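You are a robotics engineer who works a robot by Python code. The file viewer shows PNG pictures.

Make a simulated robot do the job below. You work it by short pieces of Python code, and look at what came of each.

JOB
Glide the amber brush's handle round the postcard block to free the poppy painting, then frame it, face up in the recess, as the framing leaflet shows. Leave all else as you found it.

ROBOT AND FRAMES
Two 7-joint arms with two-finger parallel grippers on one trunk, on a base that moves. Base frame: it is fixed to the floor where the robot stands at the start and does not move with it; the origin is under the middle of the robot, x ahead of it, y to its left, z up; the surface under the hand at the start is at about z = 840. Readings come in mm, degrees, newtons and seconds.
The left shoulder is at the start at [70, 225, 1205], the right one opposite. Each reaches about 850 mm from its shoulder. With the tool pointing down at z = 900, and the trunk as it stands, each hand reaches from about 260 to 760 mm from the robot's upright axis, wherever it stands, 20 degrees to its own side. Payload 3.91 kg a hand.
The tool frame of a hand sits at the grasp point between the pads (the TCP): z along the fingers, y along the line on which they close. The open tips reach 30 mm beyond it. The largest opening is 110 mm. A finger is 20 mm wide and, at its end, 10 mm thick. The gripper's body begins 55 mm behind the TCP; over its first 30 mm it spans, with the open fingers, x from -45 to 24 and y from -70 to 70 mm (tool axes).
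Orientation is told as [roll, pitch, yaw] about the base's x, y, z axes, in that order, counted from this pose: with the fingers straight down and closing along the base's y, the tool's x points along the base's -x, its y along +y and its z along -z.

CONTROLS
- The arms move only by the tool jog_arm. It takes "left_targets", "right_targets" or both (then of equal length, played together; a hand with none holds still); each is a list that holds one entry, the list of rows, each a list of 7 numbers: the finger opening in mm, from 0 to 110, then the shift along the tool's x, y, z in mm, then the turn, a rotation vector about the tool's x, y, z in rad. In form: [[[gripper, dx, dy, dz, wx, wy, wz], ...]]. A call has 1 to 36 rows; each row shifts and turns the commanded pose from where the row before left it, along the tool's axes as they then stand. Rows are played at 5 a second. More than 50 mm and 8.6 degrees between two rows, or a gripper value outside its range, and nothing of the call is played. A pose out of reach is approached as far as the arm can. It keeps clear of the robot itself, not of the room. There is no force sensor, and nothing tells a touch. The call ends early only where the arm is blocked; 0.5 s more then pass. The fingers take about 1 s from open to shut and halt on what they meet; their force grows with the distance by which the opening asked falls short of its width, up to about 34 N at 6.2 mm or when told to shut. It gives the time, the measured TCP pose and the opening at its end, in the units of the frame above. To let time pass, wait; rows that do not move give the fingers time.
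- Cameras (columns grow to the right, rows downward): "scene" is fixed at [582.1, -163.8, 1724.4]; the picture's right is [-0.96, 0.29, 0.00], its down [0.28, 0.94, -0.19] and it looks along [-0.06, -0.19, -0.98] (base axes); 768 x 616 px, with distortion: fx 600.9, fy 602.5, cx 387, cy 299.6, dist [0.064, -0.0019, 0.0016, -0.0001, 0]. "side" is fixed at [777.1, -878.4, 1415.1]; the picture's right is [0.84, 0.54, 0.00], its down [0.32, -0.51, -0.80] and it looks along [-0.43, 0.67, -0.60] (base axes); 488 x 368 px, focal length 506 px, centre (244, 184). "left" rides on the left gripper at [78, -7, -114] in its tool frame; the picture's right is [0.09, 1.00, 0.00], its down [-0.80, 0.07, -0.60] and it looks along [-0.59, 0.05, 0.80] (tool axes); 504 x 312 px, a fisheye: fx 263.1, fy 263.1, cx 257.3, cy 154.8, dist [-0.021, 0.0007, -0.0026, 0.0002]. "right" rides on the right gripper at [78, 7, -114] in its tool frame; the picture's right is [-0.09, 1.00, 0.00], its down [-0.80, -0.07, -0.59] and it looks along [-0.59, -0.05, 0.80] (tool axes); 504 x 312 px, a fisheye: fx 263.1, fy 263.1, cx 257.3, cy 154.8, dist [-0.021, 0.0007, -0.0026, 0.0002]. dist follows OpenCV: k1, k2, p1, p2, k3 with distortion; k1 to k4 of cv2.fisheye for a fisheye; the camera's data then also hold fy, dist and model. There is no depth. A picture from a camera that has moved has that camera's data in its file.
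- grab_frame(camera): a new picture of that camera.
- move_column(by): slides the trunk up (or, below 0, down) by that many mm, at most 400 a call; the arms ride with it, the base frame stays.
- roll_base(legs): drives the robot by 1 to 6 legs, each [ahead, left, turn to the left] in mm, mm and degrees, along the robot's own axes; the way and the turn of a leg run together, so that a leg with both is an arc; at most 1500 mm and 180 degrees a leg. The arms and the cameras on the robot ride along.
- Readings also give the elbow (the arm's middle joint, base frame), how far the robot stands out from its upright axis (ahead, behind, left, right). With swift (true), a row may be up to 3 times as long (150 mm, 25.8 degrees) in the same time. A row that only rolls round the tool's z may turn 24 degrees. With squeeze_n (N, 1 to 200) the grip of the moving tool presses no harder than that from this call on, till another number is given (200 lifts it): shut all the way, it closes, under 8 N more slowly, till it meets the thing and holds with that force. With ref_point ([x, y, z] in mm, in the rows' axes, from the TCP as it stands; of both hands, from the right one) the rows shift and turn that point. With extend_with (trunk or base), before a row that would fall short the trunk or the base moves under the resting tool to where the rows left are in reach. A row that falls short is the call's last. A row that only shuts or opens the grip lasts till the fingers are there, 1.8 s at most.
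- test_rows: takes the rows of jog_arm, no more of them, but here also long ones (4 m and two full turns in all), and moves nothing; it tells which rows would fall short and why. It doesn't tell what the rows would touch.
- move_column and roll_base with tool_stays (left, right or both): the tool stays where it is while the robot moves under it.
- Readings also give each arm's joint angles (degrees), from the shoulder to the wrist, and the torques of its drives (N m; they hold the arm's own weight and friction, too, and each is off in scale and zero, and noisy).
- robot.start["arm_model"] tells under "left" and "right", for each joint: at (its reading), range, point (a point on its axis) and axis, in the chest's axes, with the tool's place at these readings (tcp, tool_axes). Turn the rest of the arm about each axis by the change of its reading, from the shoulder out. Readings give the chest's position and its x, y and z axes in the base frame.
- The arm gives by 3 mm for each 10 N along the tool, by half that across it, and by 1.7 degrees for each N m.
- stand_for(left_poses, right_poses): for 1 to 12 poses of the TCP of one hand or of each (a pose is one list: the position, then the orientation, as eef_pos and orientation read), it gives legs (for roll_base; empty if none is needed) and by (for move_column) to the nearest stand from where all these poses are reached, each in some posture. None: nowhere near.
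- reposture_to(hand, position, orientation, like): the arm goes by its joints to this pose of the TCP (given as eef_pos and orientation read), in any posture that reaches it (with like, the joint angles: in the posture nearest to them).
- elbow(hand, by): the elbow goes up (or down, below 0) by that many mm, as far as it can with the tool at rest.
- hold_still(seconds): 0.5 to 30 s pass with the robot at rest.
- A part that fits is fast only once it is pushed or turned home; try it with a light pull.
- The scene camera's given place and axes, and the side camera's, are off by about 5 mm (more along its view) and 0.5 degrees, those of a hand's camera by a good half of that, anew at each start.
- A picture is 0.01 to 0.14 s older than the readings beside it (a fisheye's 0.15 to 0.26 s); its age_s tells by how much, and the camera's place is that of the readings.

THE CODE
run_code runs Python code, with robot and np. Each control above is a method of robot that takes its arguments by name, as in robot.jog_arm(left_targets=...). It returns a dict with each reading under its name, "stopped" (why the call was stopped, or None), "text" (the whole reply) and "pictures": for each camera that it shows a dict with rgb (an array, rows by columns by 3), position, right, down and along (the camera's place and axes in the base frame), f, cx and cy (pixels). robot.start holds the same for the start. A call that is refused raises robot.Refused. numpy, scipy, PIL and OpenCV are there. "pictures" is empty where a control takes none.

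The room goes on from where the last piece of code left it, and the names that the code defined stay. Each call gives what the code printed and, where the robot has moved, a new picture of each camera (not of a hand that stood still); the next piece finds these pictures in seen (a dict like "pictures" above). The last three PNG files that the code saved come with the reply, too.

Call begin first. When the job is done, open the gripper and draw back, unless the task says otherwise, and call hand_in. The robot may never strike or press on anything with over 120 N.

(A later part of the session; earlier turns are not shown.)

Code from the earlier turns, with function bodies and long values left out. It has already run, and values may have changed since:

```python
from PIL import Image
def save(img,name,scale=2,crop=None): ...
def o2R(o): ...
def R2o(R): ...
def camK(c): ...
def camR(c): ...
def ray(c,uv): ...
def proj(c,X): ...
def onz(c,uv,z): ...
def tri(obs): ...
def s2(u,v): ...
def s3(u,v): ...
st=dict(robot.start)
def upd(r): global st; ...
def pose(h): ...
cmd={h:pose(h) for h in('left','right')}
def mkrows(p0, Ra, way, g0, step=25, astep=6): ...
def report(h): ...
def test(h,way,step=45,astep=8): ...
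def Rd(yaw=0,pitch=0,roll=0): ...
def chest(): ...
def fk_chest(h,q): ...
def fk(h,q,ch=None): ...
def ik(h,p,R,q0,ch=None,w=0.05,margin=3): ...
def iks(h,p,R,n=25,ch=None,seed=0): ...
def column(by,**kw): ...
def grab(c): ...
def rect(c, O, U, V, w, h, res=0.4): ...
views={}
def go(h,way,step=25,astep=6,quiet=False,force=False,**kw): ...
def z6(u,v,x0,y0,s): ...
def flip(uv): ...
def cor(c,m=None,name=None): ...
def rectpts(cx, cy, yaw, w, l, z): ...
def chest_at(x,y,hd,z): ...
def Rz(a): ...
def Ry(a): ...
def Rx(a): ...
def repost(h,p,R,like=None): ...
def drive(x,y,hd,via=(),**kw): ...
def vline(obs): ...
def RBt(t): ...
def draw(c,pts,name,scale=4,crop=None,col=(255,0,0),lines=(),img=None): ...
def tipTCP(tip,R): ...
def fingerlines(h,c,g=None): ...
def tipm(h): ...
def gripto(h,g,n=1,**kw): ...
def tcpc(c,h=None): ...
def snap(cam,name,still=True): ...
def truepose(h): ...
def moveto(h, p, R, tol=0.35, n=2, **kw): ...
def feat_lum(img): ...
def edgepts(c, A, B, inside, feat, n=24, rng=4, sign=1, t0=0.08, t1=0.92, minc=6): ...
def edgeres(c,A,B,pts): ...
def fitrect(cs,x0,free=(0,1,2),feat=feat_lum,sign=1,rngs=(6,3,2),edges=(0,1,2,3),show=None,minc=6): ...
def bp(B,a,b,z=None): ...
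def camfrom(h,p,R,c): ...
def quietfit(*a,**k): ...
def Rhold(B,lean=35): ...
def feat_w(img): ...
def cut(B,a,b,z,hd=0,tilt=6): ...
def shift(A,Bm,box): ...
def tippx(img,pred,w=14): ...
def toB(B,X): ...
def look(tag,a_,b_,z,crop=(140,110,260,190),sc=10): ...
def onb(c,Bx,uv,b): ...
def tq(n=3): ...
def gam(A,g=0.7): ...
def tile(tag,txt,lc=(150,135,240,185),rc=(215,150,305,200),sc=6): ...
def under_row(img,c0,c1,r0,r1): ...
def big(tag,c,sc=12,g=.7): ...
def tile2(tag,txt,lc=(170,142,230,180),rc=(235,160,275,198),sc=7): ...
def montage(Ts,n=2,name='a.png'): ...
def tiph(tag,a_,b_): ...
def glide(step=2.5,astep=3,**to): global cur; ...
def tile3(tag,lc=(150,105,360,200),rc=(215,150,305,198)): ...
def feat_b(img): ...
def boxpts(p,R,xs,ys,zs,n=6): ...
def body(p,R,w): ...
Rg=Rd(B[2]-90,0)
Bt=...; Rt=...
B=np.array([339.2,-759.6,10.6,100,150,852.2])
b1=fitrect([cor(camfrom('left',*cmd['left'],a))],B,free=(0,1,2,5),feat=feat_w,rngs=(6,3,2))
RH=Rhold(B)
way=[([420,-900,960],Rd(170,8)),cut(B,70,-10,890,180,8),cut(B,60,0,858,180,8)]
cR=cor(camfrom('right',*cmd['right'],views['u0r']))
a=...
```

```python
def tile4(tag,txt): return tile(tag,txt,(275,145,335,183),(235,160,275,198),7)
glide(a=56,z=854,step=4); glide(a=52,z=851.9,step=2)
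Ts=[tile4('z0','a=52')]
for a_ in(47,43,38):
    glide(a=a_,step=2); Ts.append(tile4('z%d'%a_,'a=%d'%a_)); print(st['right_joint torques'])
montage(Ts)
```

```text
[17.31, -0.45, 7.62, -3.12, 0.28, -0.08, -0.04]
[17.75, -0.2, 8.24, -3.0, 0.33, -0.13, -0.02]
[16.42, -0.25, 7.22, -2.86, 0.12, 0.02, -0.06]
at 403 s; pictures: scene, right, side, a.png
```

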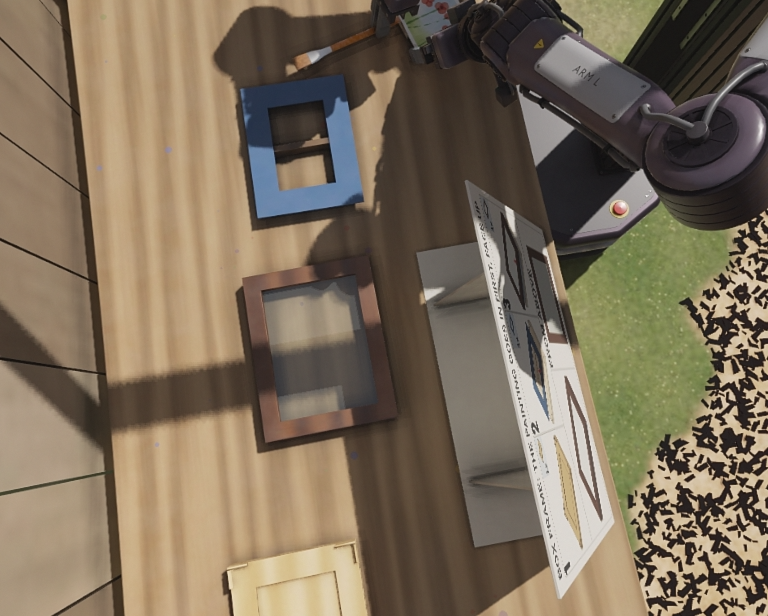

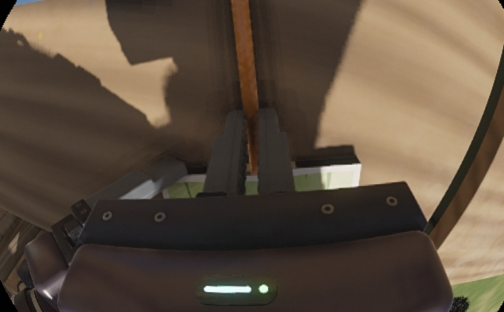

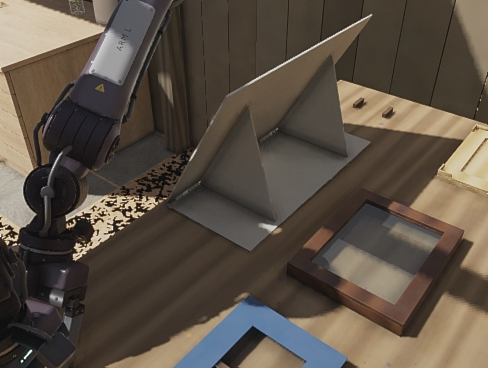

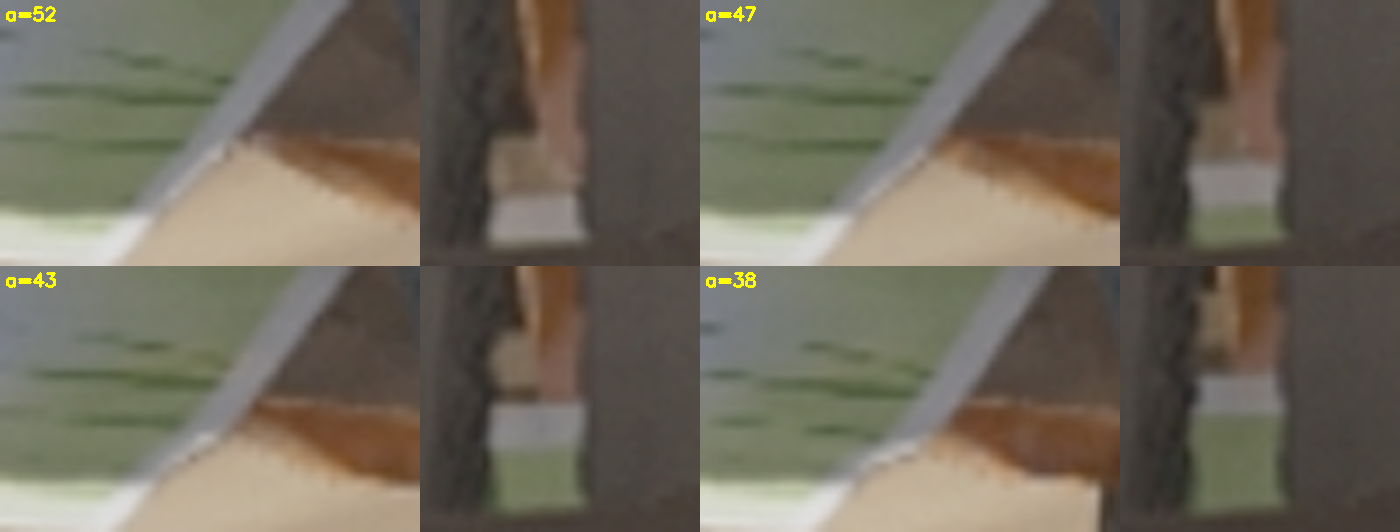

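```python
Ts=[]
glide(a=32.3,z=852.2,step=2); glide(b=-30,step=2); Ts.append(tile3('s20'))
glide(b=-58.5); Ts.append(tile3('s21'))
glide(hd=135); Ts.append(tile3('s22'))
glide(hd=90); Ts.append(tile3('s23'))
montage(Ts,1)
```

```text
s20 {'a': 32.3, 'b': -30, 'z': 852.2, 'hd': 180, 'tilt': 8} [17.41, 0.21, 8.01, -2.93, 0.22, -0.14, -0.02] dz -0.1
s21 {'a': 32.3, 'b': -58.5, 'z': 852.2, 'hd': 180, 'tilt': 8} [17.48, 0.4, 7.92, -2.92, 0.18, -0.11, -0.04] dz -1.8
s22 {'a': 32.3, 'b': -58.5, 'z': 852.2, 'hd': 135, 'tilt': 8} [17.81, 0.43, 8.19, -2.25, 0.15, -0.13, -0.04] dz -1.3
s23 {'a': 32.3, 'b': -58.5, 'z': 852.2, 'hd': 90, 'tilt': 8} [17.09, -0.03, 8.03, -1.81, -0.06, -0.03, -0.04] dz -1.5
at 419 s; pictures: scene, right, side, a.png
```

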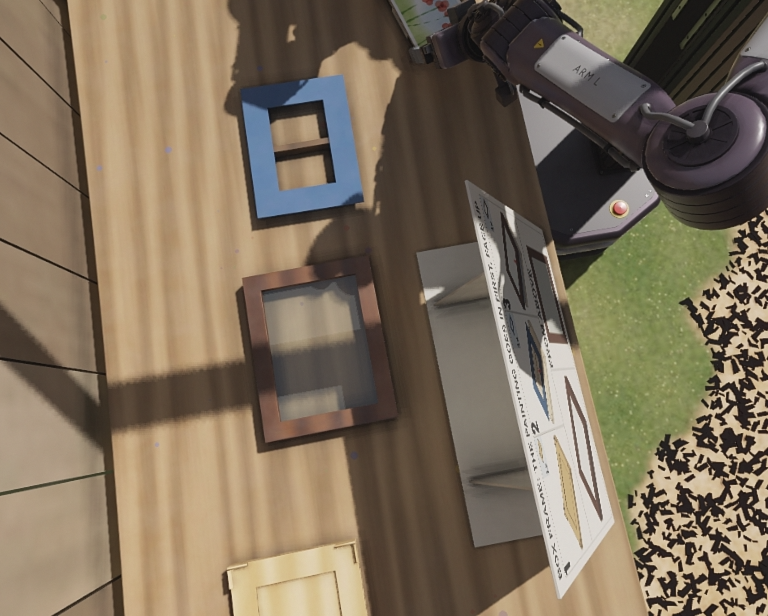

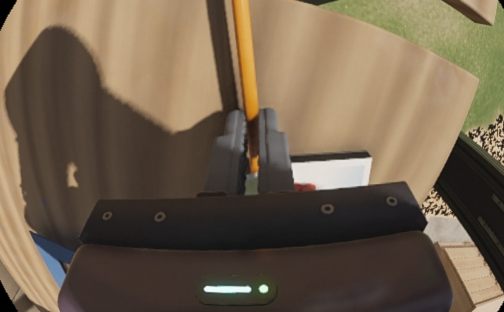

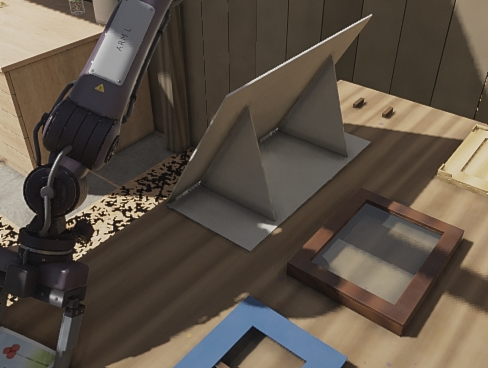

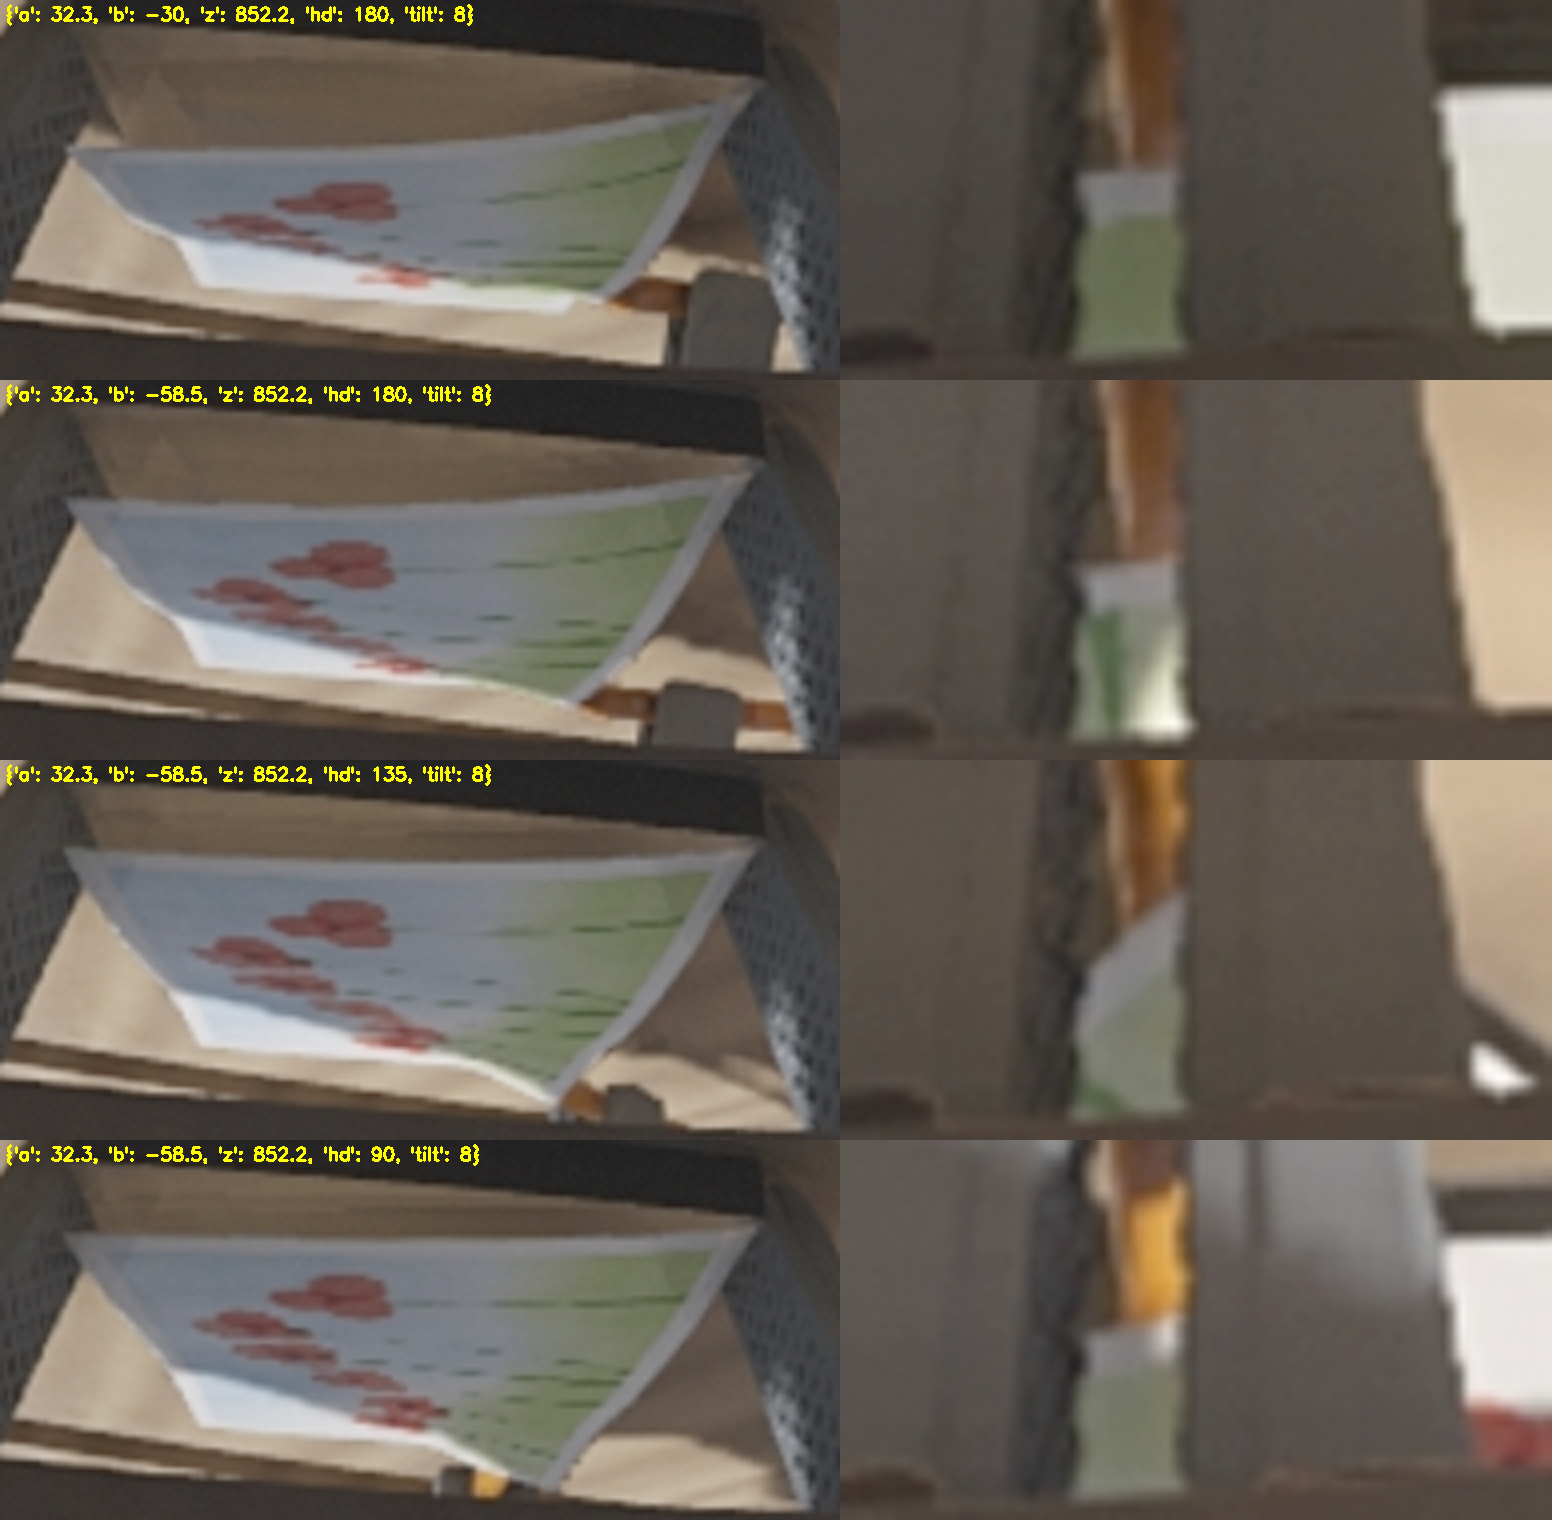

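```python
Ts=[]
glide(a=0); Ts.append(tile3('s24'))
glide(a=-35.5); Ts.append(tile3('s25'))
glide(hd=45); Ts.append(tile3('s26'))
glide(hd=10); Ts.append(tile3('s27'))
montage(Ts,1); print(st['right_joint angles'])
```

```text
s24 {'a': 0, 'b': -58.5, 'z': 852.2, 'hd': 90, 'tilt': 8} [16.58, 0.4, 8.34, -1.45, -0.06, -0.04, -0.02] dz -2.4
s25 {'a': -35.5, 'b': -58.5, 'z': 852.2, 'hd': 90, 'tilt': 8} [14.43, 0.01, 7.38, -0.94, -0.16, 0.04, -0.07] dz -2.8
s26 {'a': -35.5, 'b': -58.5, 'z': 852.2, 'hd': 45, 'tilt': 8} [14.56, 0.65, 7.66, -1.06, -0.05, 0.02, -0.07] dz -1.7
s27 {'a': -35.5, 'b': -58.5, 'z': 852.2, 'hd': 10, 'tilt': 8} [13.67, 0.34, 7.21, -0.29, -0.05, 0.36, -0.09] dz -2.1
[82.8, 28.7, -112.9, 105.9, -71.0, -7.4, 139.0]
at 434 s; pictures: scene, right, side, a.png
```

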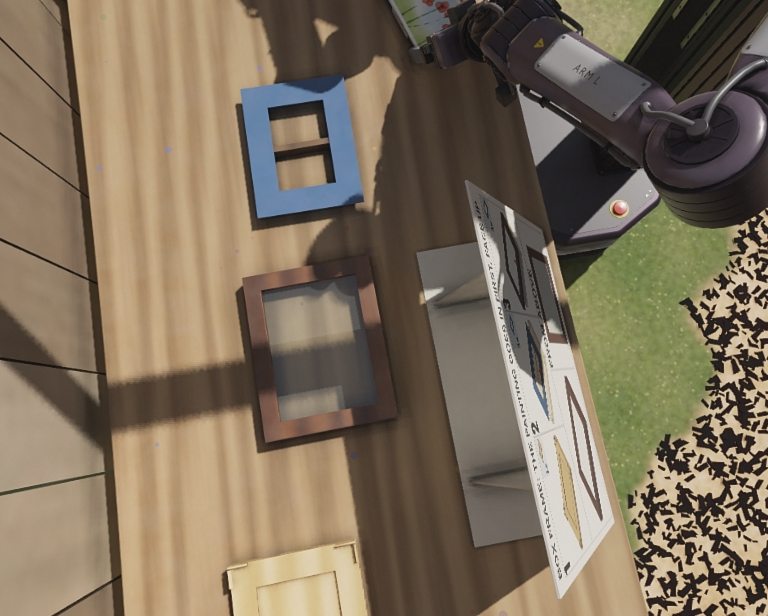

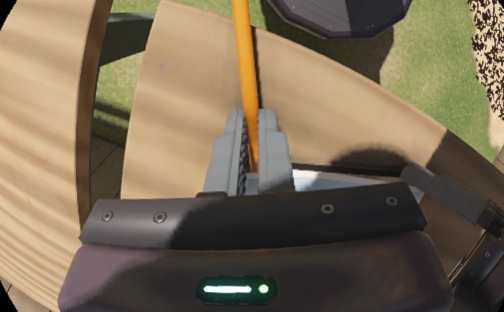

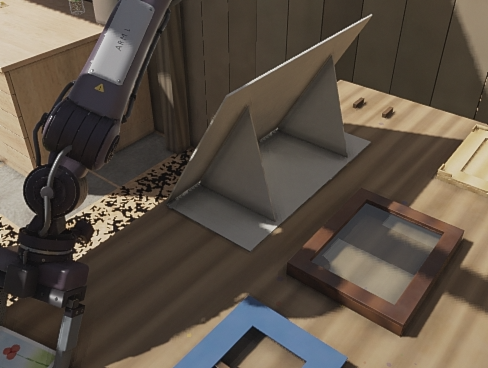

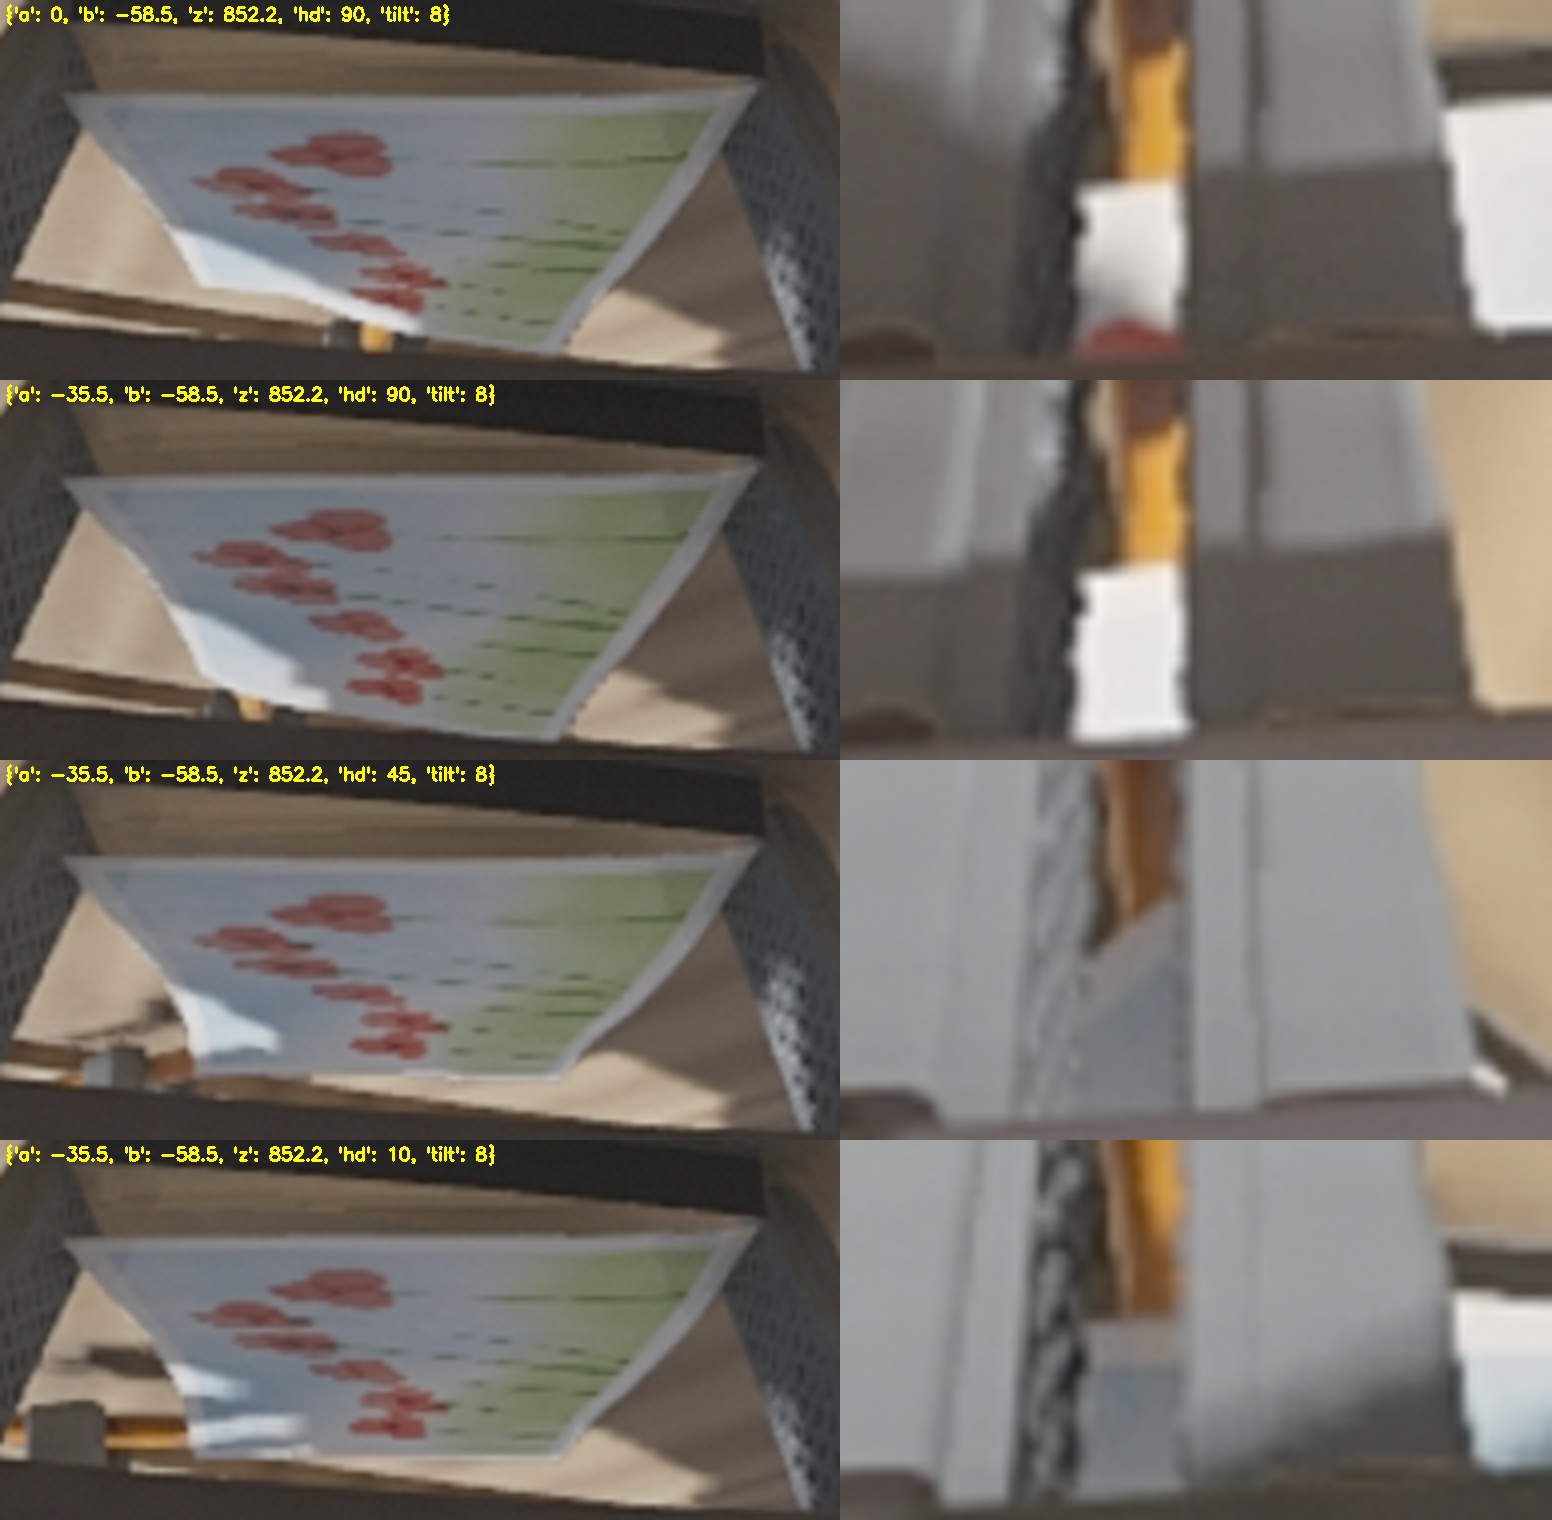

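```python
Ts=[]
glide(a=-34.5,b=-42,hd=3,step=2); Ts.append(tile3('s28'))
glide(b=-28,step=2); Ts.append(tile3('s29'))
glide(b=-14,step=2); Ts.append(tile3('s30'))
glide(b=2,step=2); Ts.append(tile3('s31'))
montage(Ts,1); print(st['right_joint angles'])
```

```text
s28 {'a': -34.5, 'b': -42, 'z': 852.2, 'hd': 3, 'tilt': 8} [14.29, 0.7, 7.45, -0.78, 0.09, 0.19, -0.09] dz -1.5
s29 {'a': -34.5, 'b': -28, 'z': 852.2, 'hd': 3, 'tilt': 8} [13.92, 0.17, 7.44, -0.63, 0.16, 0.22, -0.08] dz -1.5
s30 {'a': -34.5, 'b': -14, 'z': 852.2, 'hd': 3, 'tilt': 8} [13.88, 0.18, 7.73, -0.44, 0.21, 0.21, -0.04] dz -1.2
s31 {'a': -34.5, 'b': 2, 'z': 852.2, 'hd': 3, 'tilt': 8} [13.97, 0.08, 7.54, -0.37, 0.11, 0.27, -0.05] dz -1.8
[79.1, 19.0, -109.0, 103.0, -73.5, -8.3, 153.2]
at 443 s; pictures: scene, right, side, a.png
```

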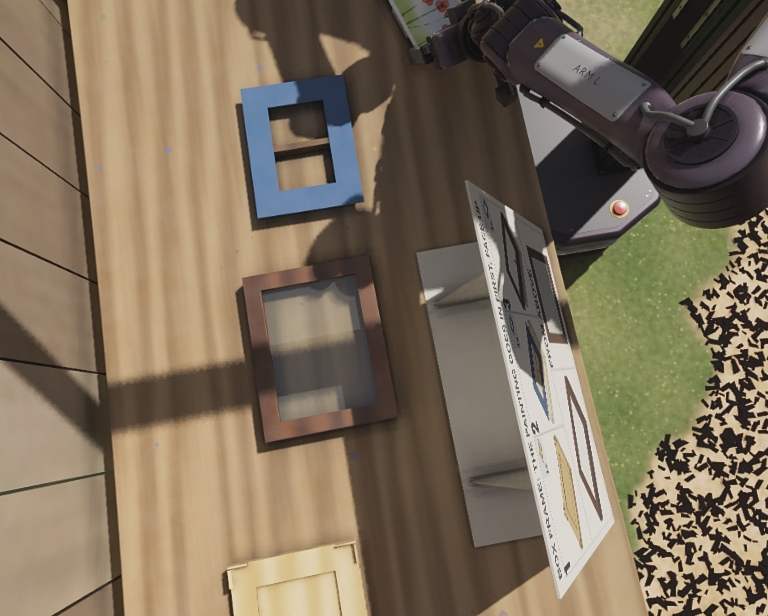

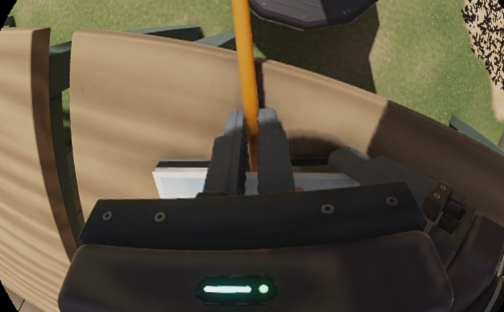

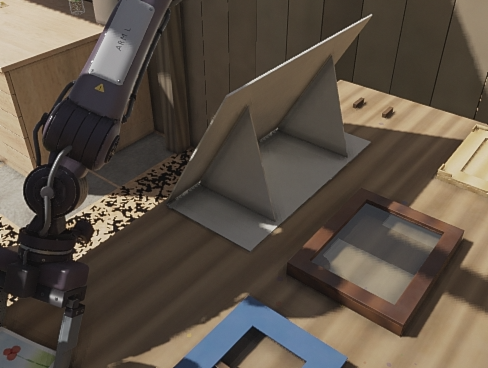

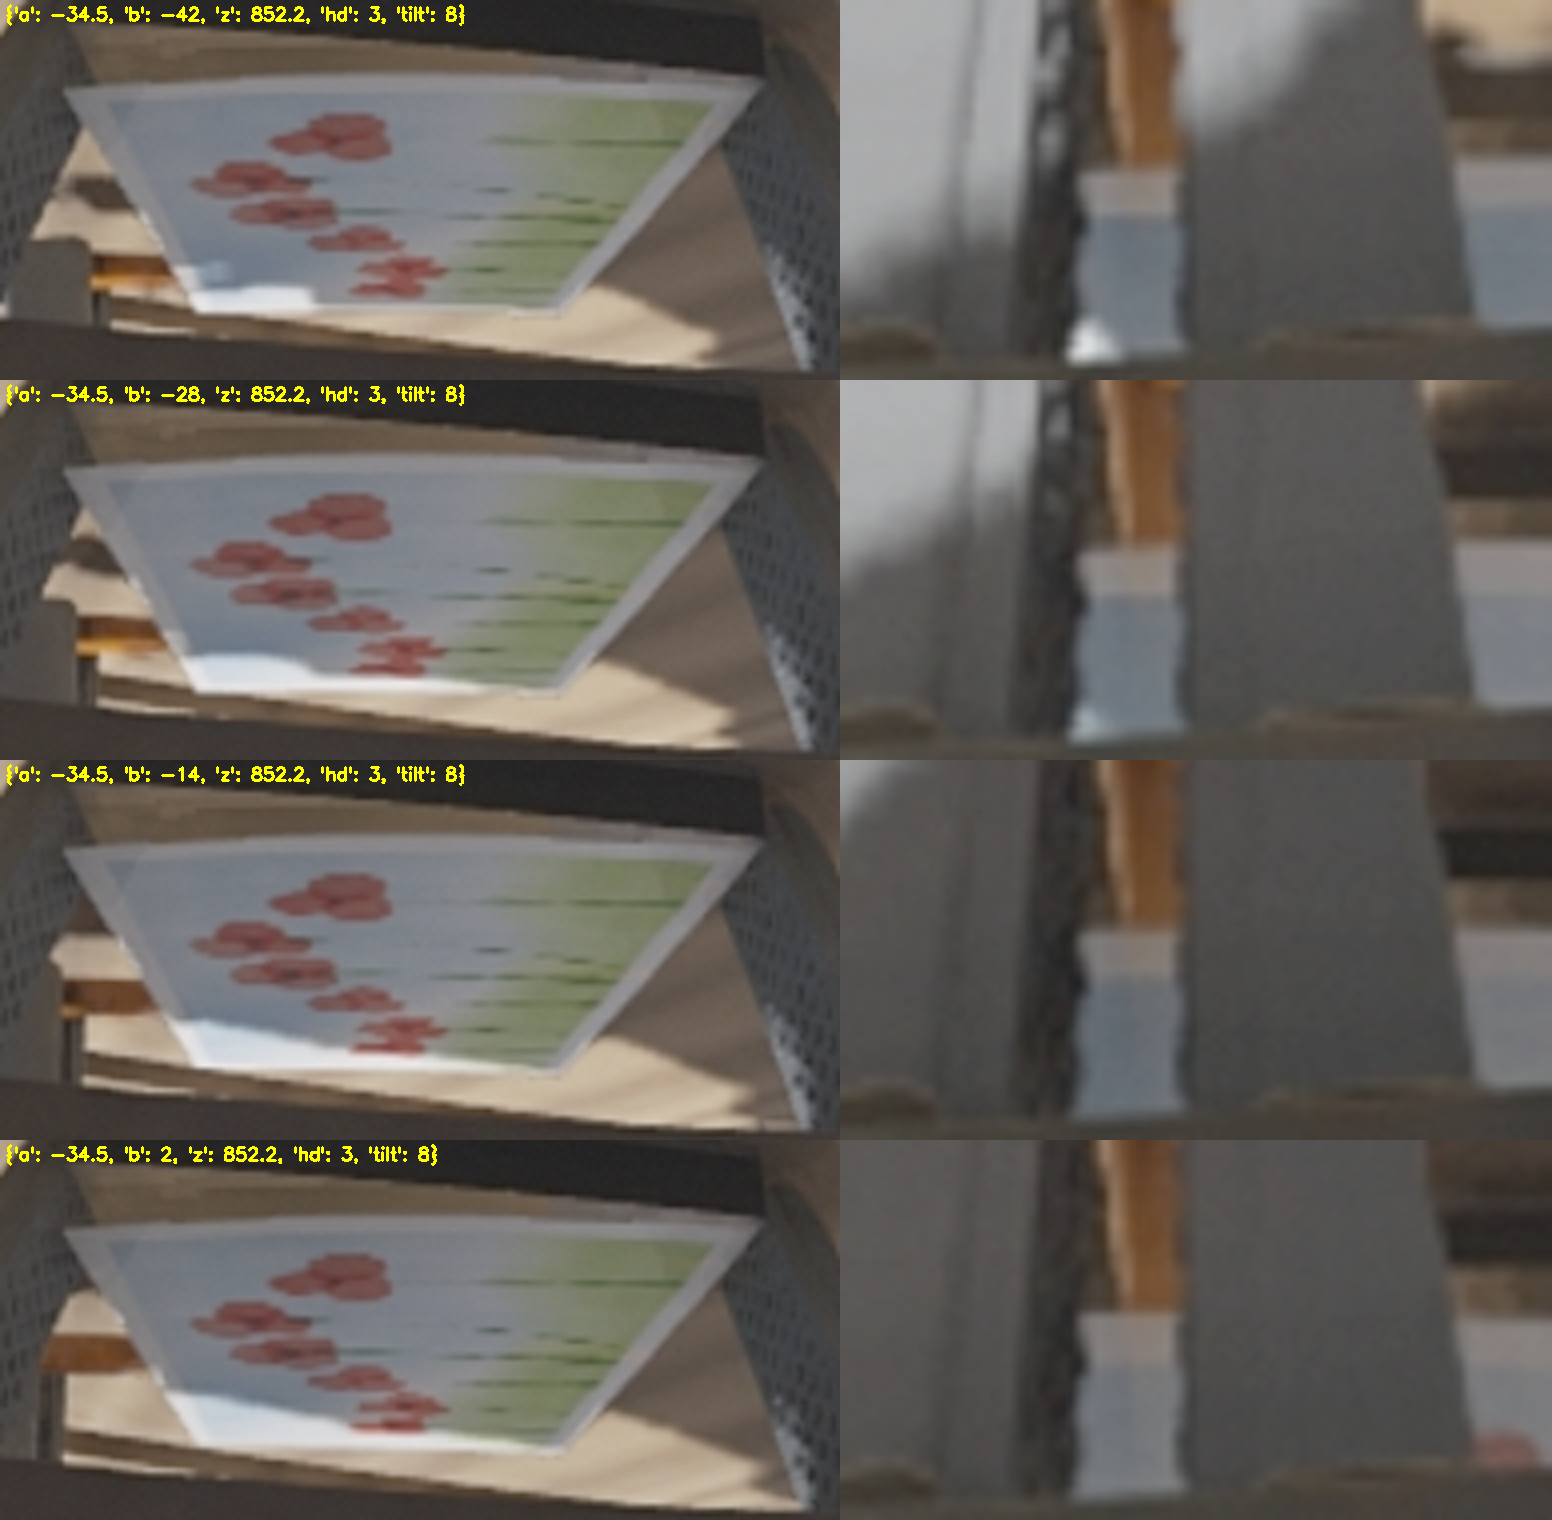

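```python
glide(a=-60,step=2.5); T=tile3('s32')
glide(z=885,b=-15,step=8)
go('right',[([240,-930,940],Rd(50,4)),([330,-900,930],Rd(84,4))],astep=8)
gripto('left',110,2)
montage([T,tile3('s33')],1)
```

```text
s32 {'a': -60, 'b': 2, 'z': 852.2, 'hd': 3, 'tilt': 8} [13.89, -0.25, 7.82, -0.11, 0.04, 0.18, -0.03] dz -2.1
right pos [ 330.2 -898.1  926.5] ori [ 0.1  3.7 84.1] open 7.2 | cmd [ 330. -900.  930.] [ 0.  4. 84.] | J [98.6, 34.8, -121.5, 108.4, -66.1, -2.7, 70.8] t 450.5 stopped None
left opening 110.2
s33 {'a': -60, 'b': -15, 'z': 885, 'hd': 3, 'tilt': 8} [15.23, 0.09, 7.57, -2.45, 0.0, -0.04, -0.02] dz -3.1
at 453 s; pictures: scene, right, left, side, a.png
```

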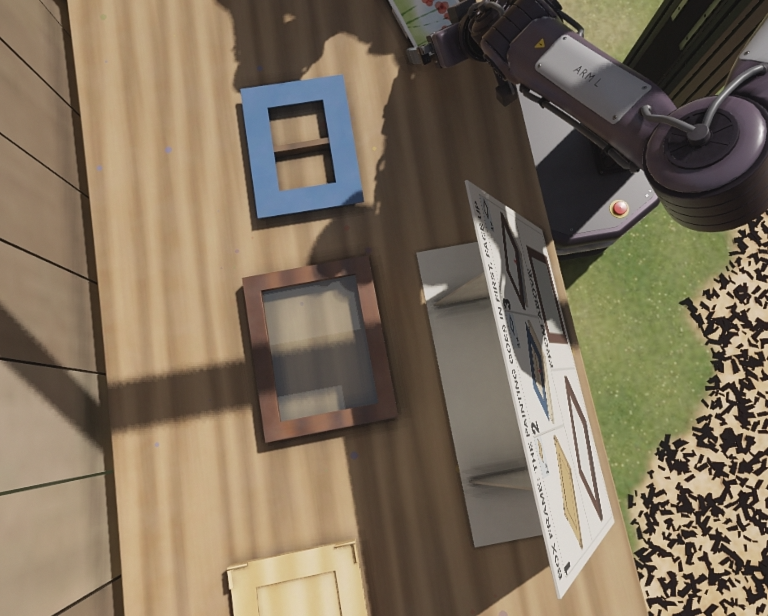

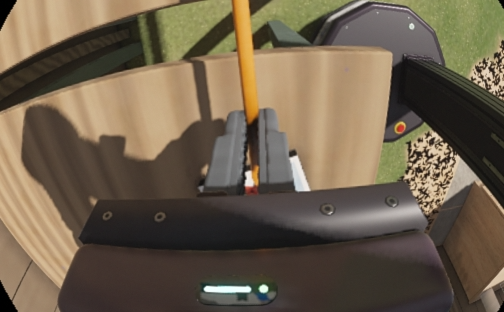

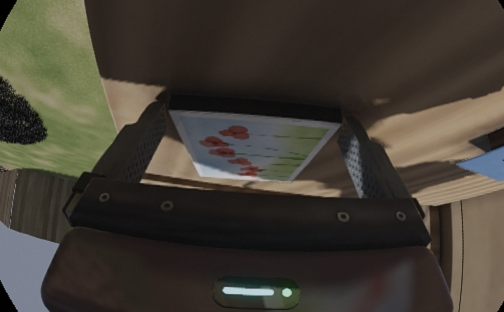

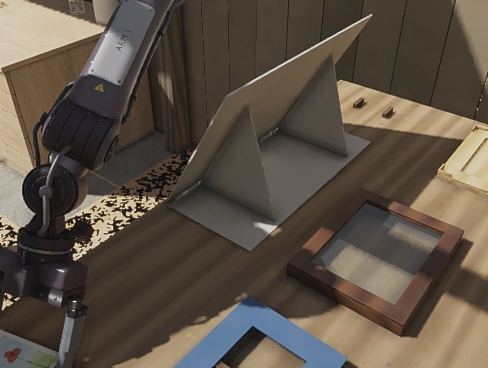

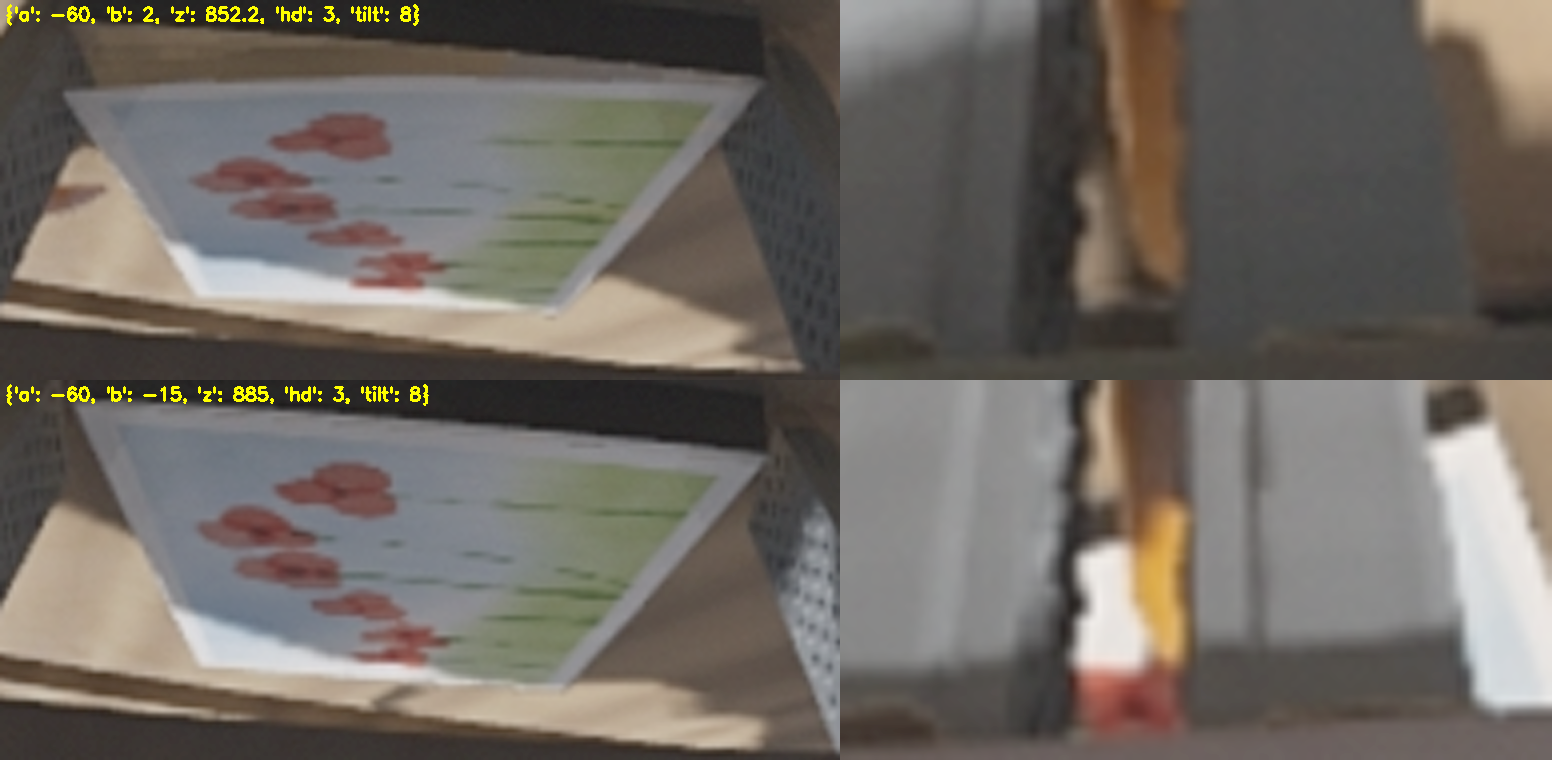

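```python
def tqs(h,n=2): return np.round(np.mean([upd(robot.hold_still(seconds=0.5))[h+'_joint torques'] for i in range(n)],0),2).tolist()
Rp=Rd(45,4.4)
go('right',[(tipTCP([470,-810,900],Rp),Rp),(tipTCP([470,-810,850],Rp),Rp,None,10)])
for z in(846.5,845,843.8):
    go('right',[(tipTCP([470,-810,z],Rp),Rp)],quiet=True,force=True); print(z,tipm('right'),tqs('right'))
gripto('right',24,2)
go('right',[(cmd['right'][0]+[0,0,40],None,None,10),([420,-850,980],Rd(60,0),None)])
a=snap('right','bd'); save(gam(a['rgb']),'a.png',2)
```

```text
right pos [ 471.6 -804.4  877.8] ori [ 0.2  4.1 45.2] open 7.2 | cmd [ 471.6 -808.4  879.9] [ 0.   4.4 45. ] | J [83.3, 2.8, -115.4, 53.7, -69.0, 9.5, 92.1] t 455.7 stopped None
846.5 [ 469.7 -807.1  844. ] [19.55, 0.19, 6.38, -3.66, -0.0, 0.06, -0.02]
845 [ 469.5 -806.9  843.5] [18.78, -0.23, 6.18, -3.71, 0.26, 0.02, -0.04]
843.8 [ 470.  -806.1  841.8] [18.46, 0.3, 5.78, -3.56, 0.23, -0.02, -0.03]
right opening 24.0
right pos [ 417.  -848.2  977.1] ori [ 0.3 -0.4 59.9] open 24.1 | cmd [ 420. -850.  980.] [ 0.  0. 60.] | J [98.7, 24.5, -113.7, 90.2, -69.3, 7.9, 89.1] t 463.2 stopped None
at 464 s; pictures: scene, right, side, a.png
```

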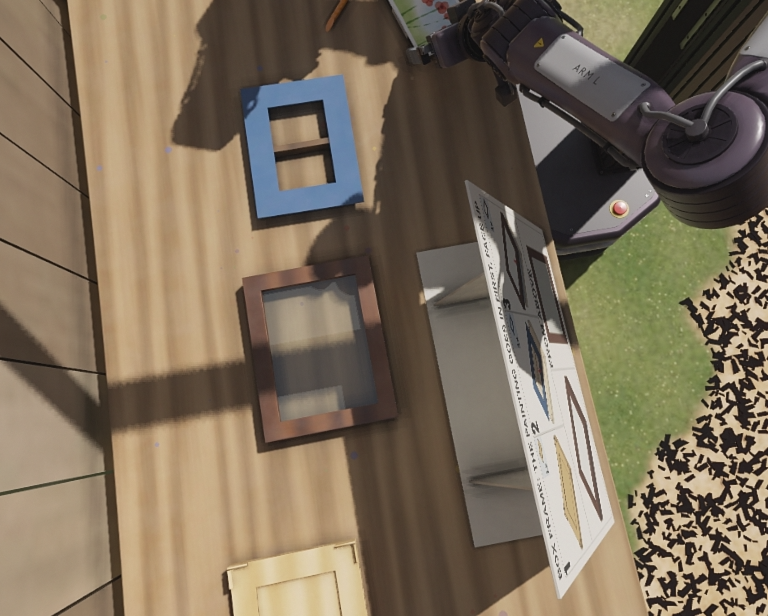

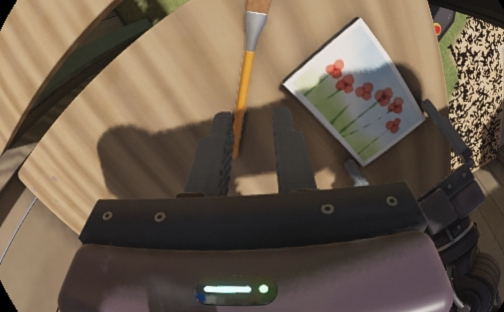

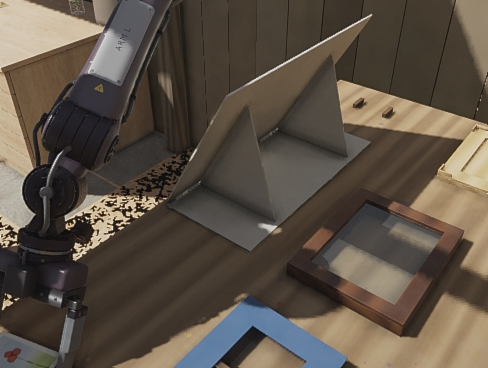

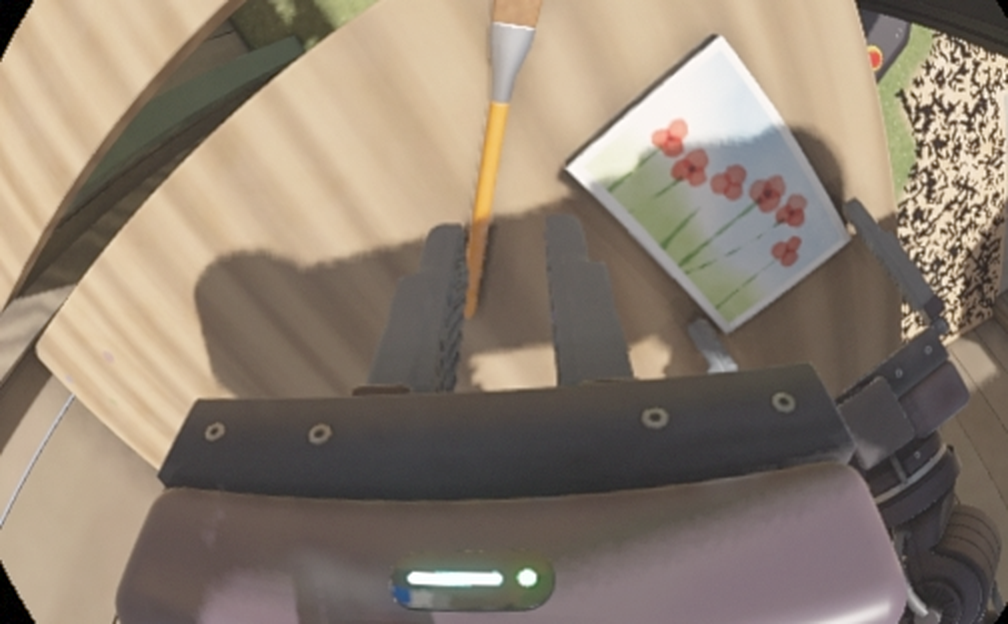

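```python
c=cor(views['c3']); E_=onz(c,[s3(800,552),s3(1200,515),s3(1490,478)],840); print(E_)
go('right',[([400,-930,1000],Rd(60,0),0)])
gripto('left',0,2,squeeze_n=12)
Bn=np.array([284,-715,-5.8,100,150,852.2]); way=[]
for t in np.linspace(0,1,21)[1:]:
    Bt=B.copy(); Bt[:3]=B[:3]+t*(Bn[:3]-B[:3]); Rt=Rhold(Bt); way.append((tipTCP(bp(Bt,0,58,845.5+min(1,t*10)*.7),Rt),Rt))
go('left',way)
B=Bn.copy()
gripto('left',110,2)
a=snap('left','e0'); save(gam(a['rgb']),'a.png',3)
go('left',[(cmd['left'][0]+[0,10,40],None,None,10)])
Rg=Rd(B[2]-90,0)
go('left',[(bp(B,0,30,975),Rg)])
a=snap('left','e1'); save(gam(a['rgb']),'b.png',3)
```

```text
[[ 246.4 -532.3  840. ]
 [ 228.4 -713.2  840. ]
 [ 205.7 -927.9  840. ]]
right pos [ 398.  -928.5  997.6] ori [ 0.4 -0.5 60. ] open 0.5 | cmd [ 400. -930. 1000.] [ 0.  0. 60.] | J [103.3, 38.2, -115.9, 97.9, -70.7, 8.2, 82.3] t 465.4 stopped None
left opening 99.8
left pos [ 291. -639.  871.] ori [  0.1 -35.2 -95.8] open 99.8 | cmd [ 291.6 -640.2  870.8] [  0.  -35.  -95.8] | J [74.9, 54.9, -117.7, 114.2, -27.1, -1.5, 48.6] t 471.5 stopped None
left opening 109.9
left pos [ 292.3 -627.7  913.4] ori [  0.1 -35.2 -95.8] open 109.9 | cmd [ 291.6 -630.2  910.8] [  0.  -35.  -95.8] | J [79.4, 60.2, -115.5, 120.1, -32.6, -0.2, 50.8] t 474.0 stopped None
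left pos [ 287.9 -683.5  976.6] ori [  0.1   0.2 -95.7] open 109.9 | cmd [ 287.  -685.2  975. ] [  0.   -0.  -95.8] | J [98.6, 21.0, -109.9, 117.3, -71.7, -0.7, 95.8] t 476.3 stopped None
at 477 s; pictures: scene, right, left, side, a.png, b.png
```

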